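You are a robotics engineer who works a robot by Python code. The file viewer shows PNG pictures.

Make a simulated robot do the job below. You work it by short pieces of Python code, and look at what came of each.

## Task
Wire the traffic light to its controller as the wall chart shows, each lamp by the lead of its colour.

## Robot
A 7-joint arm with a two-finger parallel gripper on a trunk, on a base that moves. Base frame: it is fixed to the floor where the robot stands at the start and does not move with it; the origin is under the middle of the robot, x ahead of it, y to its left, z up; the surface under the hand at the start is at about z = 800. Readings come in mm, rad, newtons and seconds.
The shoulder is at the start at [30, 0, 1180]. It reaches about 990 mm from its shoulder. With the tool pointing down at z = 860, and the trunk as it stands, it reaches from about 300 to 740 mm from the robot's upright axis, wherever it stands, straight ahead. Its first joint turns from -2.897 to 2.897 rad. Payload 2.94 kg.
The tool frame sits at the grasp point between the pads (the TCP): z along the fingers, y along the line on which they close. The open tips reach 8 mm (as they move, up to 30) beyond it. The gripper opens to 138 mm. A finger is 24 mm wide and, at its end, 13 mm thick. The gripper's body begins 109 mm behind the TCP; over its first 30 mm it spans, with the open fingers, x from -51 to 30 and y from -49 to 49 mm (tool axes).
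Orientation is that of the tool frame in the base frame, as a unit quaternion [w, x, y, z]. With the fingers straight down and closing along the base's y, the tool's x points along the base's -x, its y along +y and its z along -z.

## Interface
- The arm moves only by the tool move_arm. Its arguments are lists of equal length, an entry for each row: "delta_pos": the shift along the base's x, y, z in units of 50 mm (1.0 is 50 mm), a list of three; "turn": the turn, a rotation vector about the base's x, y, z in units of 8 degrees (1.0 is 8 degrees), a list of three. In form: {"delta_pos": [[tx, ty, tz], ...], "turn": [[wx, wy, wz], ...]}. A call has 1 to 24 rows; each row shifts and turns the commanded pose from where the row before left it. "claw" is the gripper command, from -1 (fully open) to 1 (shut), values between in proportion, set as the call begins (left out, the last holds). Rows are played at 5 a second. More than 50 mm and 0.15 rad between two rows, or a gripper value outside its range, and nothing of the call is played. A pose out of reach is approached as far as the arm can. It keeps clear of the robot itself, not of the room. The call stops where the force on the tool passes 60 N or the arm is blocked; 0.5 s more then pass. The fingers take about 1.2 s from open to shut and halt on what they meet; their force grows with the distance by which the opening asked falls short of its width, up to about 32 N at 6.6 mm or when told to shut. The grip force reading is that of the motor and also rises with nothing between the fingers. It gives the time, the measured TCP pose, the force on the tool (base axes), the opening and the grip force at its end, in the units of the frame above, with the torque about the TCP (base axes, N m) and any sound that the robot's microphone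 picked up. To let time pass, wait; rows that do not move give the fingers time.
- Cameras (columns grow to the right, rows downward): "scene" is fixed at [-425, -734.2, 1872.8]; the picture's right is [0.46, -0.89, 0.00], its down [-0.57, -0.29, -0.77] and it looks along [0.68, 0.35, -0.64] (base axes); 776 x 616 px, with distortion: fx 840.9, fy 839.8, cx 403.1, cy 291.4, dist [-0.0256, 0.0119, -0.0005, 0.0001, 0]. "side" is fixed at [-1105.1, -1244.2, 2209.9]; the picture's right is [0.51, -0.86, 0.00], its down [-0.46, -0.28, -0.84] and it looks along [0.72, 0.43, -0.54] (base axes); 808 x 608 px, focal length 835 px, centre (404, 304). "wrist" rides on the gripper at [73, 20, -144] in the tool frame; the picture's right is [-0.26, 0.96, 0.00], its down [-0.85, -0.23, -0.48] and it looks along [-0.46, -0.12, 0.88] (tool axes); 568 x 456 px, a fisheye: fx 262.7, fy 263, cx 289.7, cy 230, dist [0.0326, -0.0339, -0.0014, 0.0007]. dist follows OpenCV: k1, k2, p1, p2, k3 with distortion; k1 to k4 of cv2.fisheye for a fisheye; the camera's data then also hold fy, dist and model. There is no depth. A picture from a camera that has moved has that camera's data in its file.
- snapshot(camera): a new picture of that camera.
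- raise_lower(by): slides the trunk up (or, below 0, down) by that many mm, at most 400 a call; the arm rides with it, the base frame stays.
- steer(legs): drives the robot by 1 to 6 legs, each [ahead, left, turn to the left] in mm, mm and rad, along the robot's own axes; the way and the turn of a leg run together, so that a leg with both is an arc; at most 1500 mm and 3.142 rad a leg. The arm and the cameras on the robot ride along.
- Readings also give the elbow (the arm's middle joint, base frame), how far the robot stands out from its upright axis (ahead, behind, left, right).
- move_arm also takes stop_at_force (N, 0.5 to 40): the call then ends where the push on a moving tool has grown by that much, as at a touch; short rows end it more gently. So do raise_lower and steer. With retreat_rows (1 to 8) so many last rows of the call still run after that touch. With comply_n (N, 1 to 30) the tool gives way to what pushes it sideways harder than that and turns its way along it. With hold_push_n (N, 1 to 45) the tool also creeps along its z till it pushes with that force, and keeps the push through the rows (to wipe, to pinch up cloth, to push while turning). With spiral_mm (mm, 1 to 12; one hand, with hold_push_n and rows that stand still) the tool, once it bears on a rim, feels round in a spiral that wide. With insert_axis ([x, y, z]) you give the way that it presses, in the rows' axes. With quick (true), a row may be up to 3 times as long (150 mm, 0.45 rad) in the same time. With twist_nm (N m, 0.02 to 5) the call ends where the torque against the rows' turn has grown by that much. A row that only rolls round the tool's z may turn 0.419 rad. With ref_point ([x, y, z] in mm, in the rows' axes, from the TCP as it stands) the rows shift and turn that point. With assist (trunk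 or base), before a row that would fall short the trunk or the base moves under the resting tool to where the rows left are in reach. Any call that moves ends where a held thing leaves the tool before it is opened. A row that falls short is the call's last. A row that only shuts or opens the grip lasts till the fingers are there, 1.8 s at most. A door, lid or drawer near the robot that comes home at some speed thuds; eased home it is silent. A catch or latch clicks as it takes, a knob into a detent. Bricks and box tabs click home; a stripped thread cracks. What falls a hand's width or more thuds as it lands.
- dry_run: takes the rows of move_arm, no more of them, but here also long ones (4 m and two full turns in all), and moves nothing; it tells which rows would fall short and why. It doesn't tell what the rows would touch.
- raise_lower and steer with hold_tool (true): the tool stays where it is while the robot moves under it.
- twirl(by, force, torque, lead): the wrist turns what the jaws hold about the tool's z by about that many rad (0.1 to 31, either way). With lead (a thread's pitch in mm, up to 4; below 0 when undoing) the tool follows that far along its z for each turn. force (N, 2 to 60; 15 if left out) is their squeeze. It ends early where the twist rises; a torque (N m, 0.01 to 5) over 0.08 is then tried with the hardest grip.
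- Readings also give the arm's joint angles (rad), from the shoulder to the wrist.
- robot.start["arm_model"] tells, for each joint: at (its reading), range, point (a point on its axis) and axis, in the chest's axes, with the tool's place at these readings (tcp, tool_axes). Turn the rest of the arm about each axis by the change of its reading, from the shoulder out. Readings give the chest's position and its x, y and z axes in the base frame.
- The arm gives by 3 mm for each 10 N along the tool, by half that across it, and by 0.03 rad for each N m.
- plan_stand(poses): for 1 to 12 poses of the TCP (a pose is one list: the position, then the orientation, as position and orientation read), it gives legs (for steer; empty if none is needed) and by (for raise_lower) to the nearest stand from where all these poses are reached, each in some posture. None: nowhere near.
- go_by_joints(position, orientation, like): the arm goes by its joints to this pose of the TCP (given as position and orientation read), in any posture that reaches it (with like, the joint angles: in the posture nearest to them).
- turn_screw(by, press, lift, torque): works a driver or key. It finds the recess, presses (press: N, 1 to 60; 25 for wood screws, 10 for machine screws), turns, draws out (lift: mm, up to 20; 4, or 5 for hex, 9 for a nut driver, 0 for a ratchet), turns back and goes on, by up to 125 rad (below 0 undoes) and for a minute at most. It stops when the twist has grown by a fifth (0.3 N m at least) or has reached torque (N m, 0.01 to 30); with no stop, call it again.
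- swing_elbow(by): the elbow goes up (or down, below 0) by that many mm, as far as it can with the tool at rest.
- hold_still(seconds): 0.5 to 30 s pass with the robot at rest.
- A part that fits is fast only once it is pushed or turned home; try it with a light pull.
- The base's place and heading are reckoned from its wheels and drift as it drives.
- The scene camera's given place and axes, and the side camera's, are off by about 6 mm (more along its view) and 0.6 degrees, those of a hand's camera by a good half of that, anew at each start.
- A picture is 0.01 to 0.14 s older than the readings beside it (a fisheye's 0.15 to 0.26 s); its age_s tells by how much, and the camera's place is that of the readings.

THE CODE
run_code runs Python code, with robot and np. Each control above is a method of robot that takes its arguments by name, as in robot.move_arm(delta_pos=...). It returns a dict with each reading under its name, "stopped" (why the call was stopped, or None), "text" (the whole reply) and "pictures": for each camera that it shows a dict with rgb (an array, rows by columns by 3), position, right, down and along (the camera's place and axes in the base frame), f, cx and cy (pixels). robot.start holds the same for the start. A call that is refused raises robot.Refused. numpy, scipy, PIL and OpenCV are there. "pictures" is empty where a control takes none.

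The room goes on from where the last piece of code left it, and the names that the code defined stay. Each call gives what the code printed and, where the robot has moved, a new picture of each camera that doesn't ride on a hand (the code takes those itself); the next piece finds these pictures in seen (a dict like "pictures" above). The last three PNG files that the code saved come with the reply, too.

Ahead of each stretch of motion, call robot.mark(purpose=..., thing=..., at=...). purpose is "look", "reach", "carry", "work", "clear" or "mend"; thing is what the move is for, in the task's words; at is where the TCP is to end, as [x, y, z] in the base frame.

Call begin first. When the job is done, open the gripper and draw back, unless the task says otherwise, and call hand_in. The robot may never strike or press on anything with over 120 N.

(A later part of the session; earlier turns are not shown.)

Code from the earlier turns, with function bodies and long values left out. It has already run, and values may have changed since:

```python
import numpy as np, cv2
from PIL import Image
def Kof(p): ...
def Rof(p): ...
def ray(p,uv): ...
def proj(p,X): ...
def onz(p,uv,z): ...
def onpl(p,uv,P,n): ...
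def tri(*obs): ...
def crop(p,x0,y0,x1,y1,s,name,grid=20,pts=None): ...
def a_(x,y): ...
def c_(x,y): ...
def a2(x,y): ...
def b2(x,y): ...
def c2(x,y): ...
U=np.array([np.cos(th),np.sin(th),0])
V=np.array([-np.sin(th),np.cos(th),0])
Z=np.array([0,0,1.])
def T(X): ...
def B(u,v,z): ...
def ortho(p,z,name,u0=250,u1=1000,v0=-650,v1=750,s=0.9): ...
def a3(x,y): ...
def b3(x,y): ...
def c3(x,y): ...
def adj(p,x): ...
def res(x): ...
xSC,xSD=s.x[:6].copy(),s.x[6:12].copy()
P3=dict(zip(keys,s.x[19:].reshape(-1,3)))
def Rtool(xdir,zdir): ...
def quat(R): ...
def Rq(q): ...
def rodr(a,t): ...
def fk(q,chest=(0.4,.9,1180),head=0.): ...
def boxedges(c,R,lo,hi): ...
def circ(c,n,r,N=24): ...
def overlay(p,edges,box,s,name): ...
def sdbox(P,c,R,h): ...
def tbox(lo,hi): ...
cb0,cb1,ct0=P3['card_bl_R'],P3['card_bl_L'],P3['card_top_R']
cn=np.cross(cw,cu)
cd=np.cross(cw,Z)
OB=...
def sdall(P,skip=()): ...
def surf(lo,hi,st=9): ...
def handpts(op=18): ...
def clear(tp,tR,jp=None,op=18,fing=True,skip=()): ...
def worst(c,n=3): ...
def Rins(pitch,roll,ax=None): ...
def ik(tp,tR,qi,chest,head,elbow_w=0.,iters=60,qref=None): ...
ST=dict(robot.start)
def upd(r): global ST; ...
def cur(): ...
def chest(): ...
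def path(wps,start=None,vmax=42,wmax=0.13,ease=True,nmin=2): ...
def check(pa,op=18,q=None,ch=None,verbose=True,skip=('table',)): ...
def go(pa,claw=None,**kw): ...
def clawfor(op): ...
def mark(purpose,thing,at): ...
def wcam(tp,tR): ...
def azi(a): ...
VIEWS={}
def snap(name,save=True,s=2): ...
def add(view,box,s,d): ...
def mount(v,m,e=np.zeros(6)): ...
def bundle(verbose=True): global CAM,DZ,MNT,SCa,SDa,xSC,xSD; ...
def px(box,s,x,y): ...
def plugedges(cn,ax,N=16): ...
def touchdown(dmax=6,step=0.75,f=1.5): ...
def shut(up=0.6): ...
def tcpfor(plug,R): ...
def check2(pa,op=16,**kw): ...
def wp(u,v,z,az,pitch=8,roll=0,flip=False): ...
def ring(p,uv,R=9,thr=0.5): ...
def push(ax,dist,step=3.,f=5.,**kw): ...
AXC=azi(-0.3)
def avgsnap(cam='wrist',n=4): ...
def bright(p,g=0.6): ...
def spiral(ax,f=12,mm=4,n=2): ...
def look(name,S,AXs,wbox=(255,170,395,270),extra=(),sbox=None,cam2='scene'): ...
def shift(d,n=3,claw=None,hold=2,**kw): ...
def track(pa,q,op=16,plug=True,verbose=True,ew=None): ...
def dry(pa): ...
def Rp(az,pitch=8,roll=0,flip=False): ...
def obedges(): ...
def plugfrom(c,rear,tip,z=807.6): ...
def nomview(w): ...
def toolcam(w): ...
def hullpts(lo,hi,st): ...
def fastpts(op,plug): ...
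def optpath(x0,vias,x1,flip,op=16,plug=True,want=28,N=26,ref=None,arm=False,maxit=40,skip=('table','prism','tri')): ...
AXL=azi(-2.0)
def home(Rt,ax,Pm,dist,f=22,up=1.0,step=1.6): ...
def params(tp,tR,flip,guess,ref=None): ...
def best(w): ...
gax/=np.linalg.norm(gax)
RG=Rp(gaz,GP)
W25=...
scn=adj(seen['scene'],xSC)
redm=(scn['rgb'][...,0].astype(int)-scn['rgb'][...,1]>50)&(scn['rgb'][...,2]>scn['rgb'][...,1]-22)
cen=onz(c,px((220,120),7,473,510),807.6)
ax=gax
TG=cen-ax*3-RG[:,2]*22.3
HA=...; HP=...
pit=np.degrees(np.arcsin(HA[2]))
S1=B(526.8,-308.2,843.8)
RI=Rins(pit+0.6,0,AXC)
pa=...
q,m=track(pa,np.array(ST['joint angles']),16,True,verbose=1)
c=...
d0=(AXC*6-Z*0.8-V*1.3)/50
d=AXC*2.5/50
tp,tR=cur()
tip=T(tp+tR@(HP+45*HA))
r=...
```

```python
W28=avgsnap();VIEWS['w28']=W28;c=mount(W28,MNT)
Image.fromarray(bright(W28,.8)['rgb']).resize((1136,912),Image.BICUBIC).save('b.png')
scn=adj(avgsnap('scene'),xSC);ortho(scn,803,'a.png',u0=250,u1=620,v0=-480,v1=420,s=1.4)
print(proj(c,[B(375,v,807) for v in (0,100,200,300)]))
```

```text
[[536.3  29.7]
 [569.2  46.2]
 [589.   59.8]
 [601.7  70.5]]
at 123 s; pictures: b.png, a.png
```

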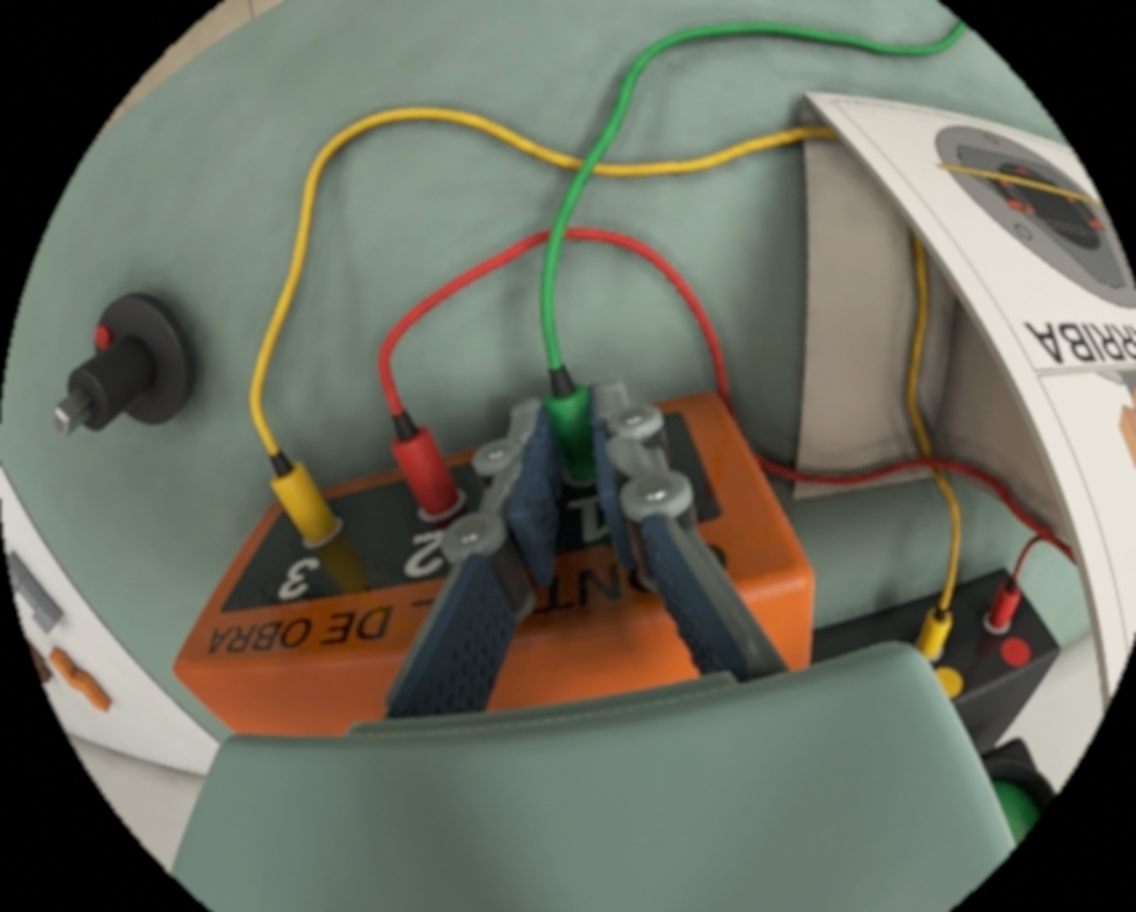

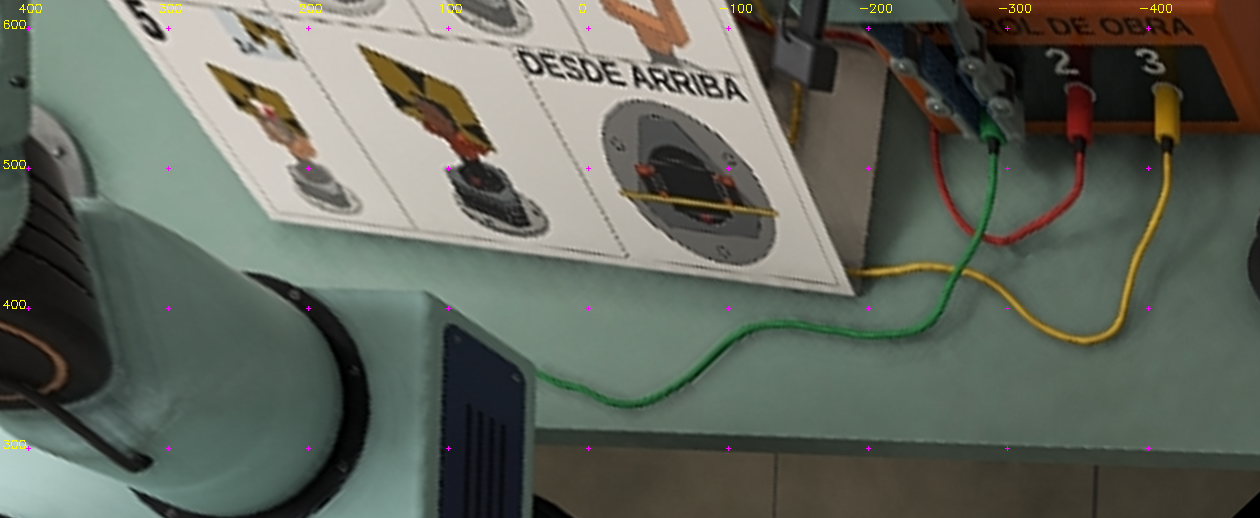

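```python
SGt=B(717.7,-193,843.8);OB['gplugC']=tbox((478,-317,833),(528,-299,852))
for flip in (False,True):
  for pitch in (-4,-2,0,2,4,7,10):
    s='flip %d pitch %3d|'%(flip,pitch);off=5 if pitch<2 else 2
    for roll in (-10,-15,-20,-24,-28,-32):
        R=Rp(-2,pitch,roll,flip);q=np.array([1.1,1.,.6,1.7,-.1,.75,2.6 if flip else -.5]);cl={};fb=99
        for b_ in (56,17):
            p_=SGt-AXL*(b_+off)-R[:,2]*22.5;q,jp,e=ik(p_,R,q,*chest(),0,20);d=clear(p_,R,jp,16 if b_>20 else 26,skip=('table',));fb=min(fb,d.pop('fing-base'))
            for k,v in d.items(): cl[k]=min(cl.get(k,1e9),v)
        w=worst(cl,1)[0];s+=' %d:%s %d%s'%(roll,w[0],w[1],'!' if e>1 else '')
    print(s,'| fb %.1f j7 %.2f'%(fb,q[6]))
```

```text
flip 0 pitch  -4| -10:body-col 0 -15:body-visor 1 -20:fing-ctl -3 -24:fing-ctl -7 -28:fing-ctl -11 -32:fing-ctl -15 | fb 3.3 j7 -0.52
flip 0 pitch  -2| -10:body-visor 5 -15:fing-ctl 2 -20:fing-ctl -3 -24:fing-ctl -7 -28:fing-ctl -12 -32:fing-ctl -15 | fb 5.0 j7 -0.53
flip 0 pitch   0| -10:cam-card 6 -15:fing-ctl 2 -20:fing-ctl -3 -24:fing-ctl -8 -28:fing-ctl -12 -32:fing-ctl -15 | fb 6.8 j7 -0.54
flip 0 pitch   2| -10:cam-card 5 -15:fing-ctl 1 -20:fing-ctl -4 -24:fing-ctl -8 -28:fing-ctl -12 -32:fing-ctl -15 | fb 4.8 j7 -0.55
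flip 0 pitch   4| -10:cam-card 1 -15:fing-ctl 2 -20:fing-ctl -4 -24:fing-ctl -8 -28:fing-ctl -12 -32:fing-ctl -15 | fb 5.8 j7 -0.56
flip 0 pitch   7| -10:cam-card -4 -15:cam-card -2 -20:fing-ctl -3 -24:fing-ctl -8 -28:fing-ctl -12 -32:fing-ctl -16 | fb 7.3 j7 -0.58
flip 0 pitch  10| -10:cam-card -9 -15:cam-card -7 -20:fing-ctl -4 -24:fing-ctl -7 -28:fing-ctl -12 -32:fing-ctl -16 | fb 7.9 j7 -0.60
flip 1 pitch  -4| -10:body-visor -1 -15:body-visor 0 -20:fing-ctl -3 -24:fing-ctl -7 -28:fing-ctl -11 -32:fing-ctl -15 | fb 3.3 j7 2.61
flip 1 pitch  -2| -10:body-visor 4 -15:fing-ctl 2 -20:fing-ctl -3 -24:fing-ctl -7 -28:fing-ctl -12 -32:fing-ctl -15 | fb 5.0 j7 2.60
flip 1 pitch   0| -10:fing-ctl 9 -15:fing-ctl 2 -20:fing-ctl -3 -24:fing-ctl -8 -28:fing-ctl -12 -32:fing-ctl -15 | fb 6.8 j7 2.59
flip 1 pitch   2| -10:fing-ctl 9 -15:fing-ctl 1 -20:fing-ctl -4 -24:fing-ctl -8 -28:fing-ctl -12 -32:fing-ctl -15 | fb 4.8 j7 2.59
flip 1 pitch   4| -10:fing-ctl 9 -15:fing-ctl 2 -20:fing-ctl -4 -24:fing-ctl -8 -28:fing-ctl -12 -32:fing-ctl -15 | fb 5.8 j7 2.58
flip 1 pitch   7| -10:fing-ctl 9 -15:fing-ctl 2 -20:fing-ctl -3 -24:fing-ctl -8 -28:fing-ctl -12 -32:fing-ctl -16 | fb 7.3 j7 2.56
flip 1 pitch  10| -10:fing-ctl 9 -15:fing-ctl 2 -20:fing-ctl -4 -24:fing-ctl -7 -28:fing-ctl -12 -32:fing-ctl -16 | fb 7.9 j7 2.54
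at 123 s; pictures: none, as the robot has not moved
```

```python
for flip in (True,False):
  for pitch in (0,2,4,6,8,10,13):
    s='flip %d pitch %3d|'%(flip,pitch);off=4
    for roll in (0,-3,-5,-7,-9):
        R=Rp(-2,pitch,roll,flip);q=np.array([1.1,1.,.6,1.7,-.1,.75,2.6 if flip else -.5]);cl={};fb=99
        for b_ in (54,36,17):
            p_=SGt-AXL*(b_+off)-R[:,2]*22.5;q,jp,e=ik(p_,R,q,*chest(),0,20);d=clear(p_,R,jp,16 if b_>20 else 26,skip=('table',));fb=min(fb,d.pop('fing-base'))
            for k,v in d.items(): cl[k]=min(cl.get(k,1e9),v)
        w=worst(cl,2);s+=' %d:%s %d,%s %d;'%(roll,w[0][0],w[0][1],w[1][0],w[1][1])
    print(s)
```

```text
flip 1 pitch   0| 0:cam-col -6,wrist-visor -1; -3:cam-col 4,wrist-visor 6; -5:body-visor 8,cam-col 10; -7:body-visor 8,fing-ctl 13; -9:body-visor 8,fing-ctl 10;
flip 1 pitch   2| 0:cam-col -6,wrist-visor 7; -3:cam-col 4,body-visor 12; -5:cam-col 10,body-visor 13; -7:fing-ctl 13,body-visor 13; -9:fing-ctl 10,body-visor 13;
flip 1 pitch   4| 0:cam-col -6,wrist-visor 17; -3:cam-col 4,body-visor 17; -5:cam-col 10,fing-ctl 15; -7:fing-ctl 13,cam-col 16; -9:fing-ctl 11,body-visor 18;
flip 1 pitch   6| 0:cam-col -6,fing-ctl 21; -3:cam-col 4,fing-ctl 18; -5:cam-col 10,fing-ctl 15; -7:fing-ctl 13,cam-col 17; -9:fing-ctl 10,body-visor 22;
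flip 1 pitch   8| 0:cam-col -4,fing-ctl 21; -3:cam-col 5,fing-ctl 18; -5:cam-col 11,fing-ctl 15; -7:fing-ctl 13,cam-col 18; -9:fing-ctl 10,fing-yplugL 23;
flip 1 pitch  10| 0:cam-col 0,wrist-card 18; -3:cam-col 8,fing-ctl 18; -5:cam-col 14,fing-ctl 15; -7:fing-ctl 13,wrist-card 20; -9:fing-ctl 10,wrist-card 21;
flip 1 pitch  13| 0:wrist-card 6,cam-col 8; -3:wrist-card 7,cam-col 14; -5:wrist-card 7,fing-ctl 15; -7:wrist-card 8,fing-ctl 13; -9:wrist-card 9,fing-ctl 10;
flip 0 pitch   0| 0:body-visor -13,wrist-visor -1; -3:body-visor -8,wrist-visor 6; -5:body-visor -3,cam-card 7; -7:body-visor 1,cam-card 8; -9:body-visor 6,cam-card 8;
flip 0 pitch   2| 0:body-visor -8,cam-card 3; -3:body-visor -7,cam-card 3; -5:body-visor -3,cam-card 4; -7:body-visor 2,cam-card 4; -9:cam-card 5,body-visor 7;
flip 0 pitch   4| 0:body-visor -3,cam-card -1; -3:body-visor -2,cam-card 0; -5:body-visor -2,cam-card 0; -7:cam-card 0,body-visor 3; -9:cam-card 1,body-visor 7;
flip 0 pitch   6| 0:cam-card -4,body-visor 2; -3:cam-card -4,body-visor 2; -5:cam-card -4,body-visor 3; -7:cam-card -3,body-visor 4; -9:cam-card -3,body-visor 8;
flip 0 pitch   8| 0:cam-card -7,body-visor 7; -3:cam-card -7,body-visor 8; -5:cam-card -7,body-visor 8; -7:cam-card -7,body-visor 9; -9:cam-card -6,fing-ctl 10;
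flip 0 pitch  10| 0:cam-card -11,body-visor 12; -3:cam-card -10,body-visor 13; -5:cam-card -10,body-visor 13; -7:cam-card -10,fing-ctl 13; -9:cam-card -9,fing-ctl 10;
flip 0 pitch  13| 0:cam-card -15,wrist-card 6; -3:cam-card -15,wrist-card 7; -5:cam-card -14,wrist-card 7; -7:cam-card -14,wrist-card 8; -9:cam-card -14,wrist-card 9;
at 123 s; pictures: none, as the robot has not moved
```

```python
tp,tR=cur();c0_,h_=chest();chest_real=chest
def chest(): return c0_+Z*50,h_
start=(tp+Z*50,tR);qn=np.array(ST['joint angles'])
pa=path([(B(470,-280,985),Rp(-12,2)),(B(455,-120,1050),Rp(-45,0)),(B(440,80,1050),Rp(-75,-3)),(B(400,205,960),Rp(-90,-5))],start=start)
q,m=track(pa,qn,30,False);print(m)
RG=Rp(88,5,0,True);pb=path([(B(373,238,830),RG)],start=(pa['P'][-1],pa['R'][-1]));q2,_=track(pb,q,30,False)
pc=path([(B(400,215,920),RG),(B(460,50,1000),Rp(88,5,0,True)),(B(480,-180,1040),Rp(80,5,0,True)),(B(600,-270,1030),Rp(30,5,-7,True)),(B(655,-200,900),Rp(-2,5,-7,True))],start=(pb['P'][-1],pb['R'][-1]));q3,_=track(pc,q2,16,False)
chest=chest_real
```

```text
0 [ 505. -308.  916.] [('fing-ctl', 11), ('fing-gplugC', 35), ('fing-rplugC', 41)] q [ 1.28  0.75  0.52  2.04 -0.69  0.48 -0.29] 
1 [ 493. -303.  938.] [('fing-ctl', 21), ('body-card', 54), ('fing-gplugC', 56)] q [ 1.31  0.69  0.55  2.08 -0.65  0.5  -0.27] 
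2 [ 475. -289.  972.] [('fing-ctl', 48), ('fing-card', 49), ('body-card', 65)] q [ 1.36  0.57  0.59  2.15 -0.56  0.54 -0.24] 
3 [ 467. -269.  995.] [('fing-card', 40), ('fing-ctl', 68), ('body-card', 72)] q [ 1.37  0.47  0.62  2.2  -0.48  0.57 -0.16] 
4 [ 463. -241. 1015.] [('fing-card', 29), ('body-card', 82), ('fing-gusR', 88)] q [ 1.36  0.37  0.65  2.27 -0.39  0.58 -0.06] 
5 [ 460. -205. 1032.] [('fing-card', 37), ('fing-gusR', 60), ('body-card', 97)] q [ 1.34  0.27  0.68  2.34 -0.29  0.59  0.05] 
6 [ 458. -166. 1044.] [('fing-gusR', 42), ('fing-card', 47), ('body-card', 108)] q [ 1.31  0.17  0.73  2.41 -0.19  0.61  0.18] 
7 [ 456. -127. 1050.] [('fing-gusR', 40), ('fing-card', 55), ('body-card', 114)] q [ 1.26  0.08  0.76  2.47 -0.1   0.61  0.32] 
8 [ 453.  -89. 1050.] [('fing-gusR', 52), ('fing-card', 60), ('body-card', 117)] q [ 1.2   0.02  0.81  2.52 -0.02  0.61  0.46] 
9 [ 450.  -48. 1050.] [('fing-card', 66), ('fing-gusR', 69), ('body-card', 120)] q [ 1.14 -0.03  0.87  2.57  0.07  0.61  0.61] 
10 [ 448.   -6. 1050.] [('fing-card', 72), ('fing-gusR', 101), ('body-card', 124)] q [ 1.08 -0.08  0.94  2.57  0.16  0.62  0.78] IKERR 26
11 [ 445.   35. 1050.] [('fing-card', 78), ('fing-gusL', 93), ('body-card', 128)] q [ 1.01 -0.12  1.02  2.57  0.24  0.62  0.96] IKERR 39
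12 [ 441.   73. 1050.] [('fing-gusL', 69), ('fing-card', 85), ('body-card', 134)] q [ 0.97 -0.15  1.12  2.57  0.31  0.63  1.14] IKERR 40
13 [ 435.  107. 1045.] [('fing-gusL', 55), ('fing-card', 91), ('body-card', 138)] q [ 0.96 -0.14  1.24  2.57  0.34  0.6   1.33] IKERR 42
14 [ 426.  140. 1026.] [('fing-gusL', 42), ('fing-card', 93), ('body-card', 138)] q [ 1.35 -0.11  1.78  2.57  0.37  0.5   1.51] IKERR 53
15 [415. 170. 999.] [('fing-gusL', 50), ('fing-card', 92), ('body-gusL', 135)] q [ 1.56 -0.25  2.1   2.57  0.72  0.44  1.36] IKERR 62
16 [405. 194. 973.] [('fing-gusL', 59), ('fing-card', 91), ('body-gusL', 116)] q [ 1.67 -0.34  2.32  2.57  0.98  0.38  1.26] IKERR 61
17 [400. 205. 960.] [('fing-gusL', 69), ('fing-card', 90), ('body-gusL', 108)] q [ 1.72 -0.39  2.42  2.57  1.12  0.35  1.2 ] IKERR 56
20.867857738733903
0 [400. 205. 960.] [('fing-gusL', 69), ('fing-card', 90), ('body-gusL', 108)] q [ 1.72 -0.39  2.42  2.57  1.12  0.35  1.2 ] IKERR 56
1 [396. 210. 941.] [('fing-gusL', 74), ('fing-card', 85), ('body-gusL', 95)] q [ 1.82 -0.44  2.55  2.57  1.33  0.31  1.03] IKERR 54
2 [389. 219. 906.] [('fing-card', 74), ('body-gusL', 78), ('fing-gusL', 83)] q [ 1.77 -0.61  2.57  2.57  1.75  0.38  0.7 ] IKERR 38
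3 [382. 227. 872.] [('fing-cardfoot', 64), ('fing-card', 64), ('body-gusL', 77)] q [ 1.71 -0.78  2.57  2.57  1.99  0.48  0.57] IKERR 8
4 [376. 234. 844.] [('fing-card', 59), ('fing-cardfoot', 60), ('body-gusL', 84)] q [ 1.65 -0.91  2.57  2.54  2.1   0.56  0.55] IKERR 3
5 [373. 238. 830.] [('fing-cardfoot', 59), ('fing-card', 60), ('body-gusL', 88)] q [ 1.62 -0.97  2.57  2.52  2.14  0.6   0.56] IKERR 2
0 [373. 238. 830.] [('fing-cardfoot', 65), ('fing-card', 66), ('body-gusL', 88)] q [ 1.62 -0.97  2.57  2.52  2.14  0.61  0.56] 
1 [379. 236. 854.] [('fing-cardfoot', 66), ('fing-card', 66), ('body-gusL', 83)] q [ 1.64 -0.88  2.54  2.54  2.04  0.55  0.6 ] 
2 [390. 227. 894.] [('fing-card', 74), ('body-gusL', 76), ('fing-cardfoot', 77)] q [ 1.68 -0.71  2.5   2.57  1.81  0.46  0.72] IKERR 13
3 [402. 213. 923.] [('fing-gusL', 75), ('fing-card', 77), ('body-gusL', 79)] q [ 1.71 -0.58  2.44  2.57  1.56  0.42  0.86] IKERR 32
4 [415. 190. 945.] [('fing-gusL', 52), ('fing-card', 74), ('body-gusL', 87)] q [ 1.73 -0.5   2.35  2.57  1.36  0.43  0.94] IKERR 49
5 [430. 157. 964.] [('fing-gusL', 28), ('fing-card', 68), ('body-gusL', 99)] q [ 1.76 -0.44  2.22  2.57  1.18  0.46  0.95] IKERR 63
6 [444. 118. 980.] [('fing-gusL', 21), ('fing-card', 59), ('body-card', 101)] q [ 1.82 -0.39  2.09  2.57  1.04  0.49  0.92] IKERR 67
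7 [455.  77. 993.] [('fing-gusL', 43), ('fing-card', 52), ('body-card', 94)] q [ 1.9  -0.37  1.99  2.57  0.92  0.54  0.85] IKERR 57
8 [ 462.   39. 1003.] [('fing-card', 47), ('fing-gusL', 79), ('body-card', 89)] q [ 1.99 -0.35  1.92  2.57  0.84  0.58  0.78] IKERR 40
9 [ 466.   -3. 1013.] [('fing-card', 44), ('body-card', 88), ('fing-gusR', 99)] q [ 2.11 -0.35  1.86  2.57  0.78  0.62  0.7 ] IKERR 15
10 [ 468.  -49. 1022.] [('fing-card', 42), ('fing-gusR', 56), ('body-card', 89)] q [ 2.27 -0.36  1.85  2.53  0.73  0.67  0.6 ] 
11 [ 471.  -94. 1030.] [('fing-gusR', 21), ('fing-card', 39), ('body-card', 91)] q [ 2.44 -0.39  1.86  2.47  0.71  0.73  0.51] 
12 [ 473. -134. 1036.] [('fing-gusR', 23), ('fing-card', 36), ('body-card', 92)] q [ 2.61 -0.43  1.9   2.39  0.71  0.79  0.43] 
13 [ 477. -167. 1039.] [('fing-card', 31), ('fing-gusR', 39), ('body-card', 92)] q [ 2.74 -0.48  1.94  2.32  0.72  0.84  0.38] 
14 [ 483. -188. 1040.] [('fing-card', 23), ('fing-gusR', 57), ('body-card', 91)] q [ 2.82 -0.53  1.96  2.26  0.75  0.88  0.4 ] 
15 [ 495. -207. 1040.] [('fing-card', 10), ('fing-gusR', 70), ('body-card', 87)] q [ 2.86 -0.61  1.96  2.19  0.8   0.96  0.47] IKERR 5
16 [ 511. -225. 1039.] [('fing-card', 9), ('fing-gusR', 80), ('body-card', 87)] q [ 2.86 -0.73  1.92  2.1   0.89  1.07  0.53] IKERR 22
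17 [ 530. -241. 1038.] [('fing-card', 12), ('fing-gusR', 89), ('body-card', 89)] q [ 2.86 -0.86  1.87  2.01  0.99  1.19  0.61] IKERR 36
18 [ 551. -254. 1036.] [('fing-card', 15), ('fing-handle', 71), ('body-card', 89)] q [ 2.86 -0.98  1.82  1.93  1.07  1.3   0.72] IKERR 51
19 [ 571. -263. 1034.] [('fing-card', 18), ('fing-handle', 57), ('body-card', 88)] q [ 2.86 -1.09  1.77  1.85  1.15  1.41  0.84] IKERR 65
20 [ 589. -269. 1032.] [('fing-card', 31), ('fing-handle', 49), ('cam-visor', 83)] q [ 2.86 -1.18  1.73  1.78  1.22  1.49  0.98] IKERR 77
21 [ 604. -270. 1028.] [('fing-card', 40), ('fing-handle', 45), ('cam-visor', 82)] q [ 2.86 -1.24  1.69  1.74  1.29  1.55  1.12] IKERR 80
22 [ 618. -263. 1012.] [('fing-handle', 35), ('fing-card', 40), ('fing-ctl', 67)] q [ 2.86 -1.3   1.68  1.74  1.36  1.57  1.25] IKERR 66
23 [ 630. -249.  984.] [('fing-handle', 37), ('fing-ctl', 38), ('body-card', 42)] q [ 2.86 -1.36  1.7   1.75  1.45  1.55  1.38] IKERR 38
24 [ 642. -229.  947.] [('fing-ctl', 3), ('body-card', 20), ('fing-handle', 45)] q [ 2.86 -1.41  1.75  1.78  1.53  1.49  1.52] 
25 [ 651. -210.  916.] [('fing-ctl', 8), ('body-card', 21), ('cam-col', 44)] q [ 2.82 -1.45  1.8   1.8   1.6   1.44  1.63] 
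26 [ 655. -200.  900.] [('fing-ctl', 16), ('body-card', 23), ('cam-col', 37)] q [ 2.8  -1.47  1.83  1.81  1.63  1.41  1.69]
at 123 s; pictures: none, as the robot has not moved
```

```python
nback=cn*np.sign(cn@cd);sdall0=sdall
def sdall(P,skip=()):
    d=sdall0(P,skip);f=-(P-cb0)@nback
    for k in('gusL','gusR'):
        if k in d:d[k]=np.maximum(d[k],f)
    return d
fw=np.array([np.cos(h_),np.sin(h_),0]);BACK=100
tp,tR=cur();pl=path([(tp-tR[:,2]*45-U*6,tR),(tp+Z*110-U*14,tR)]);ql,_=track(pl,qn,32,False,verbose=1)
def chest(): return c0_-fw*BACK,h_
start=(pl['P'][-1]-fw*BACK,tR)
pa=path([(B(405,-150,1000),Rp(-28,1)),(B(405,40,1000),Rp(-62,-2)),(B(385,200,950),Rp(-88,-5))],start=start)
q,m=track(pa,ql,30,False);print(m)
RG=Rp(88,5,0,True);pb=path([(B(373,238,830),RG)],start=(pa['P'][-1],pa['R'][-1]));q2,_=track(pb,q,30,False,verbose=1)
pc=path([(B(385,215,900),RG),(B(420,50,970),Rp(88,5,0,True)),(B(450,-200,1010),Rp(75,5,0,True)),(B(590,-285,1020),Rp(30,5,-7,True)),(B(655,-200,900),Rp(-2,5,-7,True)),(B(700,-196,866),Rp(-2,5,-7,True))],start=(pb['P'][-1],pb['R'][-1]));q3,_=track(pc,q2,16,False)
chest=chest_real
```

```text
5 [ 491. -308.  976.] [('fing-ctl', 43), ('fing-card', 62), ('body-card', 71)] q [ 1.5   0.52  0.76  2.06 -0.48  0.7  -0.47] 
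0 [ 391. -305.  976.] [('fing-card', 109), ('fing-gplugC', 121), ('fing-rplugC', 123)] q [ 1.5   0.52  0.76  2.06 -0.48  0.7  -0.47] 
1 [ 394. -283.  981.] [('fing-card', 94), ('fing-gplugC', 124), ('fing-ctl', 126)] q [ 1.46  0.48  0.76  2.1  -0.46  0.69 -0.38] 
2 [ 399. -244.  989.] [('fing-card', 75), ('fing-gusR', 99), ('body-card', 121)] q [ 1.4   0.39  0.76  2.18 -0.4   0.67 -0.21] 
3 [ 403. -204.  996.] [('fing-card', 73), ('fing-gusR', 74), ('body-card', 118)] q [ 1.33  0.32  0.77  2.24 -0.34  0.66 -0.03] 
4 [ 405. -164. 1000.] [('fing-card', 75), ('fing-gusR', 76), ('body-card', 119)] q [ 1.25  0.26  0.77  2.3  -0.29  0.66  0.15] 
5 [ 405. -124. 1000.] [('fing-card', 77), ('fing-gusR', 78), ('body-card', 122)] q [ 1.17  0.21  0.79  2.35 -0.25  0.65  0.34] 
6 [ 405.  -83. 1000.] [('fing-card', 79), ('fing-gusR', 80), ('body-card', 125)] q [ 1.08  0.17  0.8   2.39 -0.2   0.64  0.54] 
7 [ 405.  -43. 1000.] [('fing-card', 82), ('fing-gusR', 83), ('body-card', 127)] q [ 0.99  0.15  0.83  2.42 -0.17  0.64  0.76] 
8 [ 405.   -2. 1000.] [('fing-card', 85), ('fing-gusR', 114), ('fing-gusL', 121)] q [ 0.89  0.14  0.85  2.43 -0.14  0.64  0.99] 
9 [ 405.   37. 1000.] [('fing-card', 88), ('fing-gusL', 97), ('body-card', 131)] q [ 0.79  0.14  0.87  2.43 -0.13  0.64  1.23] 
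10 [404.  77. 996.] [('fing-card', 91), ('fing-gusL', 92), ('body-card', 135)] q [ 0.68  0.16  0.89  2.43 -0.13  0.62  1.47] 
11 [399. 116. 986.] [('fing-card', 94), ('fing-gusL', 95), ('body-card', 137)] q [ 0.54  0.21  0.87  2.43 -0.18  0.58  1.74] 
12 [393. 154. 971.] [('fing-card', 95), ('fing-gusL', 96), ('fing-cardfoot', 139)] q [ 0.36  0.27  0.82  2.43 -0.26  0.52  2.04] 
13 [388. 185. 957.] [('fing-card', 97), ('fing-gusL', 98), ('fing-cardfoot', 128)] q [ 0.2   0.32  0.75  2.42 -0.32  0.47  2.27] 
14 [385. 200. 950.] [('fing-card', 97), ('fing-gusL', 101), ('fing-cardfoot', 123)] q [ 0.11  0.34  0.71  2.42 -0.35  0.44  2.38] 
73.06566939779145
5 [373. 238. 830.] [('fing-cardfoot', 59), ('fing-card', 60), ('body-card', 101)] q [-0.49  0.67  0.19  2.36 -0.64  0.08  2.84] 
0 [373. 238. 830.] [('fing-cardfoot', 65), ('fing-card', 66), ('body-card', 101)] q [-0.49  0.67  0.19  2.36 -0.64  0.08  2.84] 
1 [376. 234. 854.] [('fing-cardfoot', 68), ('fing-card', 68), ('fing-tri', 107)] q [-0.38  0.6   0.29  2.38 -0.63  0.16  2.81] 
2 [383. 220. 892.] [('fing-card', 79), ('fing-cardfoot', 81), ('fing-gusL', 103)] q [-0.16  0.51  0.47  2.4  -0.58  0.28  2.72] 
3 [390. 199. 916.] [('fing-card', 82), ('fing-gusL', 90), ('fing-cardfoot', 93)] q [ 0.02  0.45  0.6   2.42 -0.52  0.35  2.59] 
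4 [399. 165. 934.] [('fing-card', 81), ('fing-gusL', 86), ('fing-cardfoot', 105)] q [ 0.22  0.39  0.7   2.44 -0.45  0.4   2.43] 
5 [407. 124. 950.] [('fing-card', 77), ('fing-gusL', 78), ('fing-cardfoot', 116)] q [ 0.45  0.35  0.79  2.45 -0.38  0.45  2.23] 
6 [415.  82. 962.] [('fing-card', 72), ('fing-gusL', 74), ('body-card', 114)] q [ 0.65  0.31  0.86  2.44 -0.32  0.5   2.04] 
7 [421.  41. 972.] [('fing-card', 67), ('fing-gusL', 83), ('body-card', 109)] q [ 0.81  0.3   0.89  2.42 -0.28  0.54  1.88] 
8 [426.  -1. 981.] [('fing-card', 63), ('fing-gusR', 92), ('body-card', 106)] q [ 0.95  0.28  0.9   2.39 -0.24  0.58  1.75] 
9 [430. -47. 989.] [('fing-card', 59), ('fing-gusR', 60), ('body-card', 103)] q [ 1.07  0.29  0.88  2.35 -0.23  0.63  1.64] 
10 [434. -93. 996.] [('fing-card', 54), ('fing-gusR', 55), ('body-card', 99)] q [ 1.15  0.31  0.85  2.28 -0.23  0.68  1.55] 
11 [ 438. -136. 1002.] [('fing-card', 49), ('fing-gusR', 50), ('body-card', 95)] q [ 1.21  0.35  0.81  2.21 -0.25  0.73  1.49] 
12 [ 443. -172. 1007.] [('fing-card', 43), ('fing-gusR', 44), ('body-card', 89)] q [ 1.24  0.38  0.78  2.13 -0.26  0.78  1.46] 
13 [ 450. -199. 1010.] [('fing-card', 36), ('fing-gusR', 66), ('body-card', 84)] q [ 1.24  0.42  0.75  2.06 -0.28  0.81  1.46] 
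14 [ 462. -219. 1012.] [('fing-card', 26), ('body-card', 75), ('fing-gusR', 80)] q [ 1.21  0.47  0.71  1.97 -0.28  0.86  1.55] 
15 [ 482. -238. 1015.] [('fing-card', 29), ('body-card', 74), ('fing-ctl', 77)] q [ 1.16  0.52  0.66  1.86 -0.27  0.92  1.66] 
16 [ 507. -255. 1017.] [('fing-card', 30), ('fing-ctl', 73), ('body-card', 80)] q [ 1.1   0.59  0.61  1.74 -0.27  0.98  1.77] 
17 [ 534. -269. 1018.] [('fing-card', 31), ('fing-handle', 63), ('fing-ctl', 74)] q [ 1.04  0.65  0.57  1.61 -0.26  1.04  1.89] 
18 [ 560. -279. 1019.] [('fing-card', 35), ('fing-handle', 43), ('fing-ctl', 74)] q [ 0.98  0.72  0.54  1.48 -0.25  1.1   2.  ] 
19 [ 583. -285. 1020.] [('fing-handle', 35), ('fing-card', 43), ('fing-ctl', 75)] q [ 0.92  0.77  0.5   1.37 -0.23  1.15  2.12] 
20 [ 600. -281. 1015.] [('fing-handle', 29), ('fing-card', 49), ('fing-ctl', 70)] q [ 0.88  0.79  0.47  1.33 -0.21  1.14  2.24] 
21 [ 613. -261.  993.] [('fing-handle', 28), ('fing-card', 34), ('fing-ctl', 48)] q [ 0.83  0.8   0.45  1.38 -0.19  1.06  2.39] 
22 [ 625. -234.  960.] [('fing-ctl', 14), ('body-card', 18), ('fing-card', 33)] q [ 0.77  0.82  0.41  1.44 -0.18  0.94  2.55] 
23 [ 640. -210.  924.] [('body-card', 11), ('fing-ctl', 13), ('wrist-card', 39)] q [ 0.7   0.86  0.37  1.47 -0.17  0.84  2.71] 
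24 [ 660. -199.  895.] [('fing-ctl', 16), ('body-card', 26), ('cam-col', 33)] q [ 0.63  0.93  0.33  1.42 -0.16  0.79  2.83] 
25 [ 685. -196.  876.] [('fing-ctl', 17), ('fing-base', 18), ('cam-col', 19)] q [ 0.59  1.01  0.32  1.31 -0.17  0.82  2.84] 
26 [ 700. -196.  866.] [('fing-base', 3), ('fing-ctl', 14), ('body-visor', 14)] q [ 0.57  1.06  0.32  1.23 -0.17  0.84  2.85]
at 123 s; pictures: none, as the robot has not moved
```

```python
tp,tR=cur();mark('clear','green lead',tp+Z*110-U*14)
r=shift(AXC*2,1,claw=clawfor(32),hold=2)
if r['opening']>28:
    tp,tR=cur();pl=path([(tp-tR[:,2]*45-U*6,tR),(tp+Z*110-U*14,tR)]);r=go(pl)
    mark('reach','green lead',B(388,190,955))
    r=upd(robot.steer(legs=[[-100,0,0]]));print(r['stopped'],T(r['position']),T(r['chest position']),r['robot x, y, heading'])
    W29=avgsnap();VIEWS['w29']=W29
    pa=path([(B(405,-150,1000),Rp(-28,1)),(B(405,40,1000),Rp(-62,-2)),(B(388,190,955),Rp(-86,-5))],vmax=44)
    q,m=track(pa,np.array(ST['joint angles']),32,False,verbose=1);print(m);dry(pa)
    Image.fromarray(bright(W29,.8)['rgb']).resize((1136,912),Image.BICUBIC).save('b.png')
```

```text
None | tcp [ 503.8 -308.9  865.9] tip [ 553.2 -308.9  845.2] F [ 0.3  0.1 -0.5] ['mean force: [0.42, 0.43, 0.2]'] open 32.8
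stopped None | T [ 488.6 -307.5  976.4] err [-1.2  1.4  0.5] rot [0. 0. 0.] F [0.3 0.3 0.1] open 32.8 0.1 q [1.499, 0.52, 0.759, 2.058, -0.483, 0.702, -0.476] chest [180.7, -27.3, 1181.8]
["joints allow a turn about the tool's z of: [4.887, -2.967]"]
None [ 390.8 -305.7  975. ] [  80.2   24.7 1179.8] [84.9, 2.7, -0.302]
14 [388. 190. 955.] [('fing-card', 95), ('fing-gusL', 96), ('fing-cardfoot', 126)] q [ 0.19  0.33  0.75  2.41 -0.32  0.47  2.29] 
72.63673909876653
every row is in reach
at 127 s; pictures: scene, side, b.png
```

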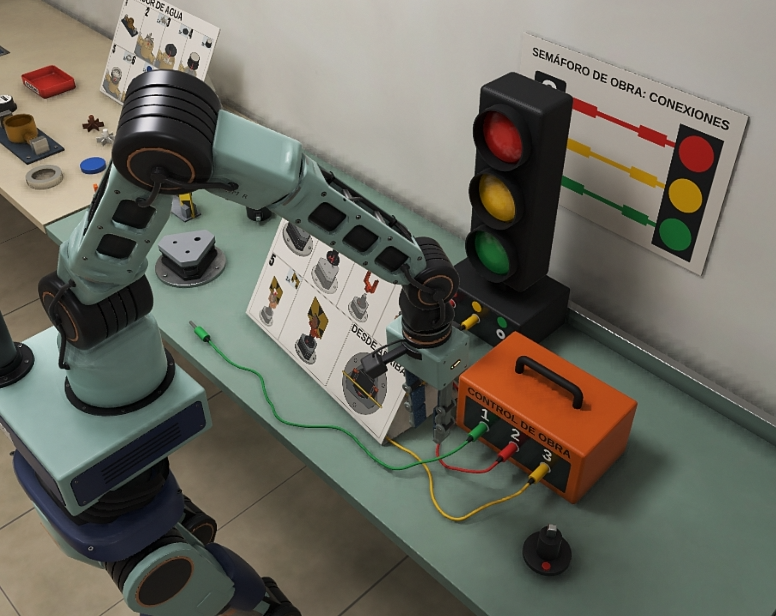

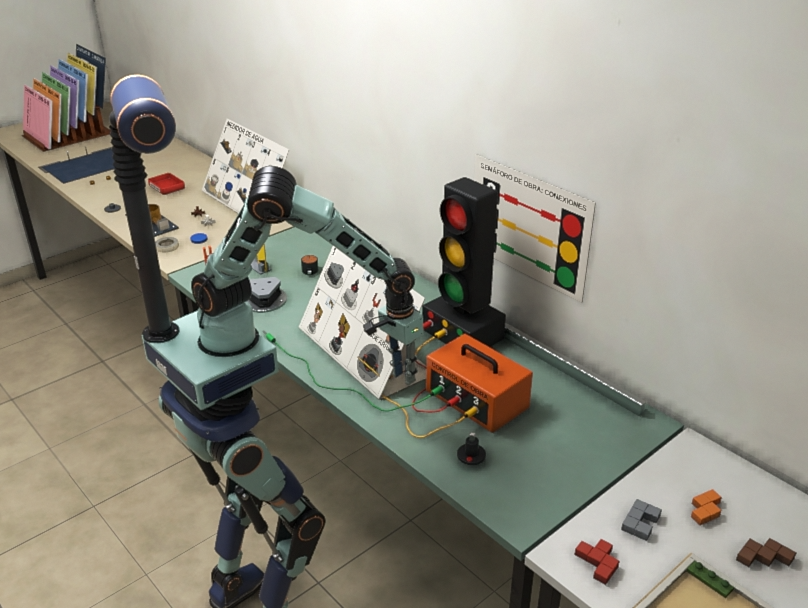

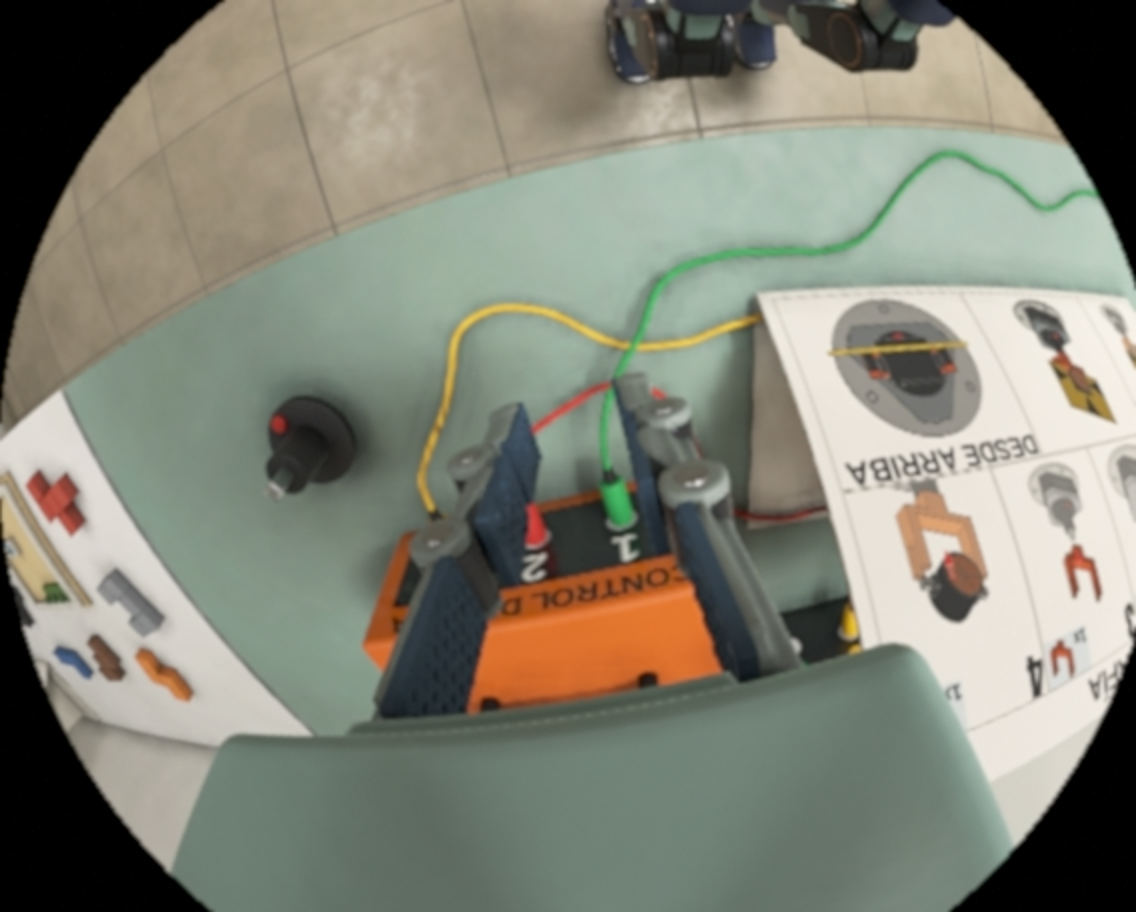

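```python
scn=adj(avgsnap('scene'),xSC);c=mount(W29,MNT)
crop(scn,175,305,235,360,14,'a.png',grid=10)
crop(bright(W29,.8),160,130,440,350,5,'b.png',pts=proj(c,[P3[k] for k in('card_bl_R','foot_BR','s1','s2','box_top_FR','box_bot_FR','sY')]))
```

```text
at 127 s; pictures: a.png, b.png
```

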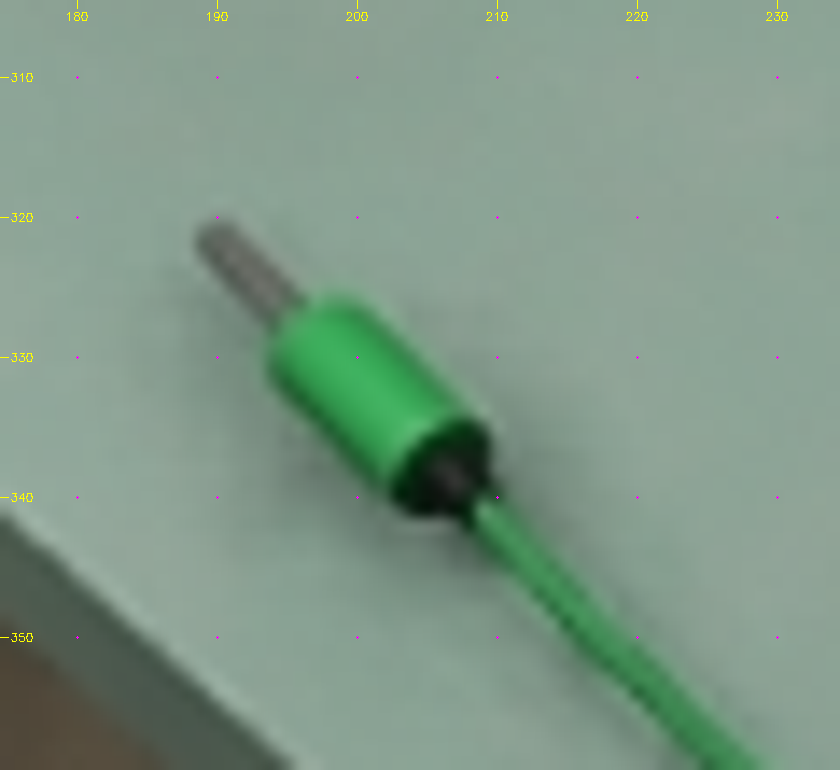

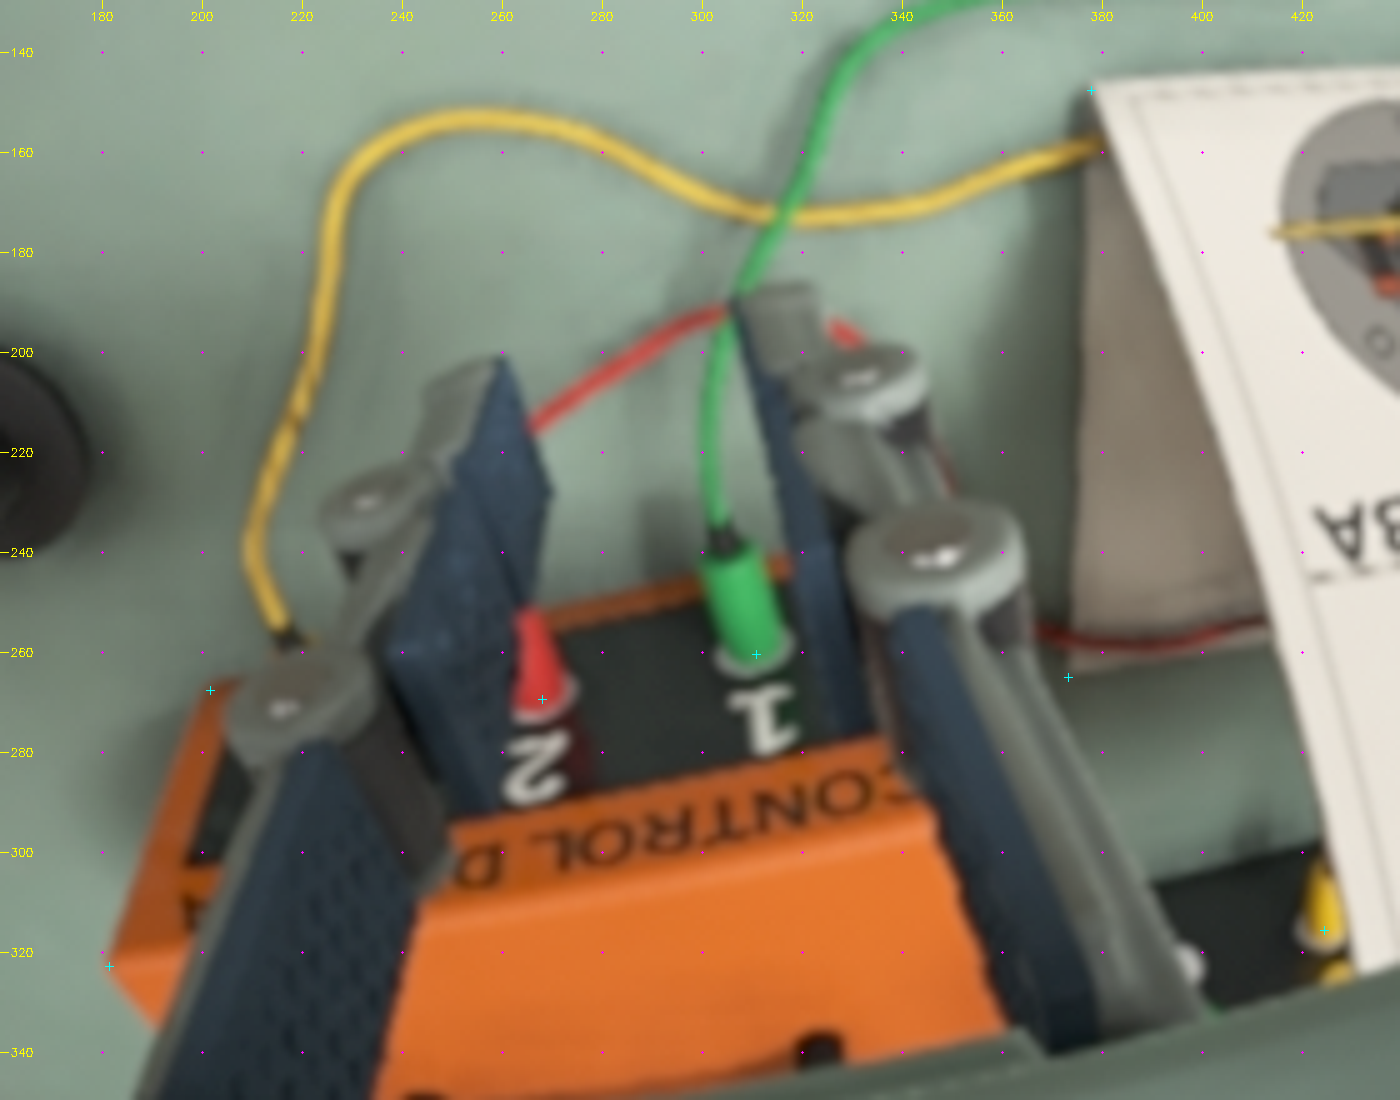

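```python
a,b,ax=plugfrom(scn,px((175,305),14,440,467),px((175,305),14,208,235));cen=a+ax*16;azp=np.degrees(np.arctan2(ax@V,ax@U))
RG=Rp(azp,5,0,True);TG=cen-ax*4-RG[:,2]*22.6
pa=path([(B(402,-150,995),Rp(-28,1)),(B(400,40,990),Rp(-62,-2)),(B(382,185,935),Rp(-88,-4)),(TG-RG[:,2]*50,RG)],vmax=44)
q,m=track(pa,np.array(ST['joint angles']),32,False,verbose=1);print(m,len(pa['dp']));dry(pa)
pb=path([(TG,RG)],start=(pa['P'][-1],pa['R'][-1]));q2,_=track(pb,q,30,False,verbose=1)
if m>30:
    mark('reach','green lead',pa['P'][-1]);r=go(pa)
    W30=avgsnap();VIEWS['w30']=W30;c=mount(W30,MNT)
    overlay(bright(c,.7),plugedges(cen,ax),(220,90,360,230),7,'a.png')
```

```text
rear [365.2 218.2 807.6] tip [371.6 278.4 807.6] len 60.5 az 84.0
15 [366. 224. 880.] [('fing-cardfoot', 81), ('fing-card', 81), ('fing-gusL', 113)] q [-0.31  0.51  0.36  2.44 -0.55  0.2   2.8 ] 
72.9181749085894 15
every row is in reach
3 [366. 228. 830.] [('fing-cardfoot', 65), ('fing-card', 65), ('body-card', 108)] q [-0.5   0.65  0.15  2.4  -0.61  0.05  2.88] 
stopped None | T [364.6 224.6 880.6] err [-1.2  0.8  0.7] rot [-0.1 -0.1 -0.2] F [0.6 0.3 1.3] open 32.8 0.0 q [-0.384, 0.494, 0.283, 2.442, -0.398, 0.18, 2.669] chest [83.6, 2.4, 1180.1]
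["joints allow a turn about the tool's z of: [1.92, -6.283]"]
at 130 s; pictures: scene, side, a.png
```

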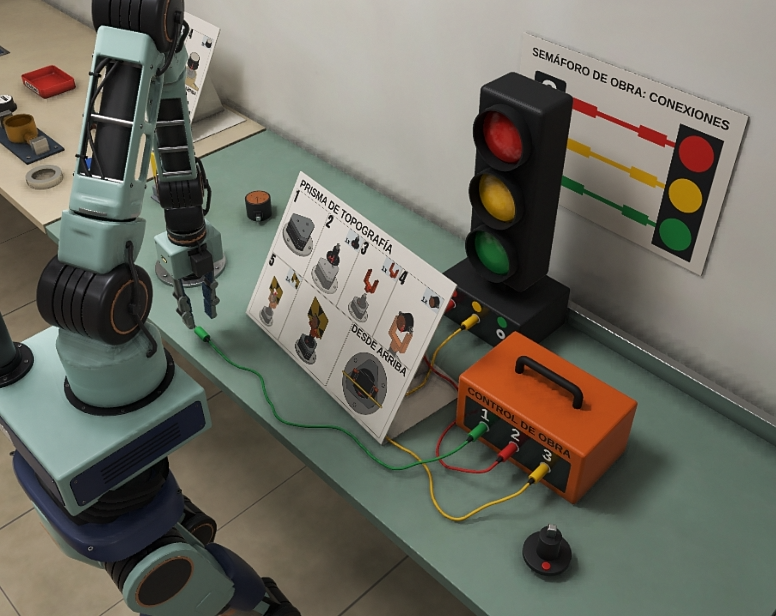

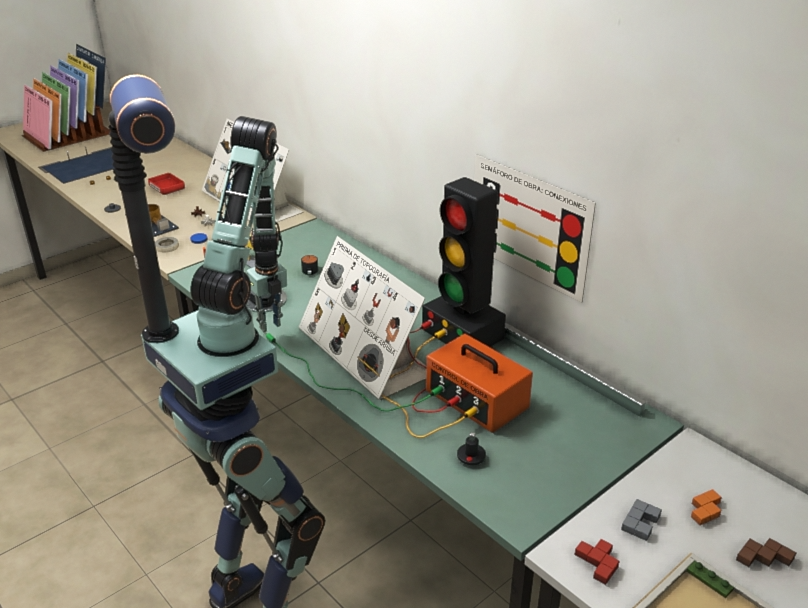

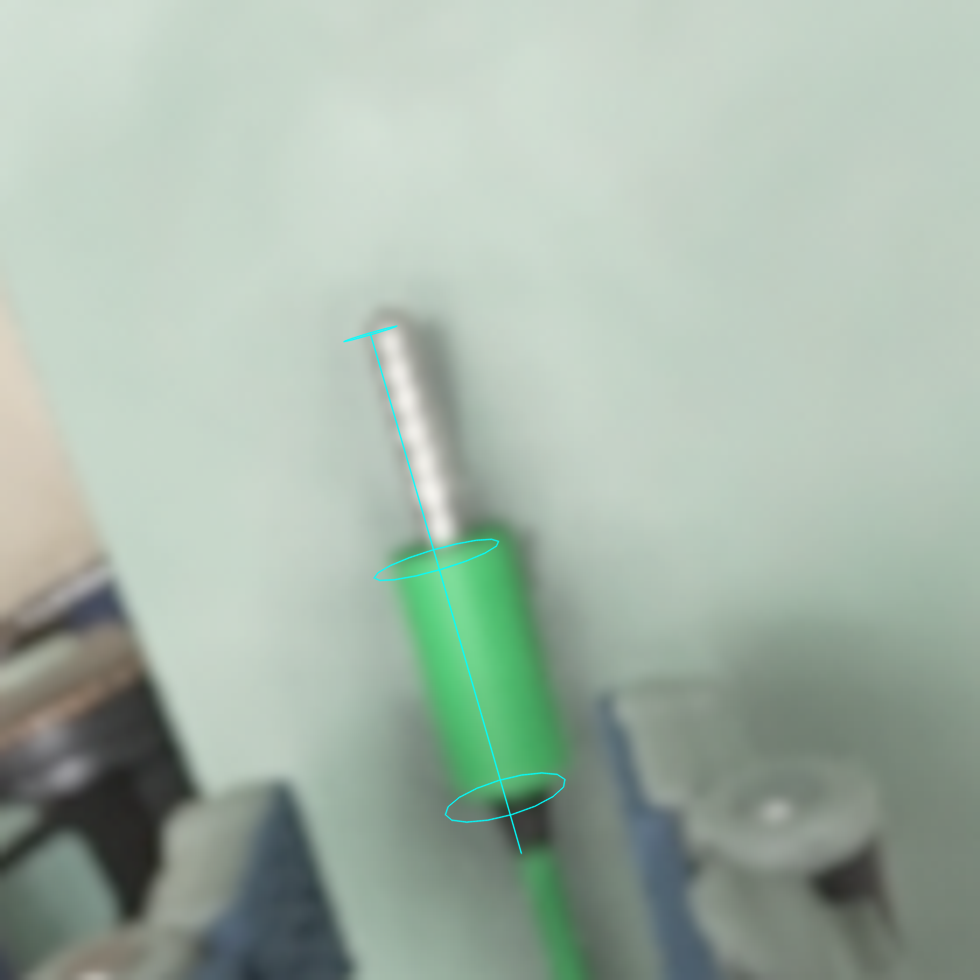

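```python
cen=onz(c,px((220,90),7,481,666),807.6);tip=onz(c,px((220,90),7,386,313),807.6);ax=(tip-cen)/np.linalg.norm(tip-cen)
azp=np.degrees(np.arctan2(ax@V,ax@U));print(T(cen),azp,np.linalg.norm(tip-cen))
RG=Rp(azp,5,0,True);TG=cen-ax*3.5-RG[:,2]*22.6
mark('reach','green lead',TG)
pa=path([(TG+Z*2.5,RG)],start=nomview(W30),vmax=18);r=go(pa,claw=clawfor(27))
r=touchdown(7,0.7,2.5)
if r['stopped']:
    r=shut(0.3)
    W31=avgsnap();VIEWS['w31']=W31;tp,tR=best(W31)
    HP=tR.T@(cen-tp);print(HP);HP[1]=0;HA=tR.T@ax;HA[1]=0;HA/=np.linalg.norm(HA);print(HP,np.array2string(HA,precision=3))
    overlay(bright(toolcam(W31),.6),plugedges(HP,HA),(220,120,360,260),7,'a.png')
```

```text
[368.8 235.3 807.6] 82.8970922617134 45.47163470758949
stopped None | T [368.7 229.9 832.3] err [ 0.6  0.  -0.3] rot [-0.   0.   0.2] F [-0.1 -0.7  0.3] open 27.3 0.1 q [-0.522, 0.649, 0.136, 2.398, -0.407, 0.047, 2.691] chest [83.7, 2.5, 1180.1]
["joints allow a turn about the tool's z of: [2.094, -6.283]"]
stopped in row 5: the force on the tool changed by as much as was asked; the commanded pose now lies on the row's line, as far along as the tool got [368.4 229.8 830.6] [ 0.1 -0.2  1. ]
None [368.4 229.8 830.6] [ 0.1  0.2 -0.2] 16.3 31.6
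[ 4.  -0.8 23.6]
[ 4.   0.  23.6] [0.996 0.    0.085]
at 135 s; pictures: scene, side, a.png
```

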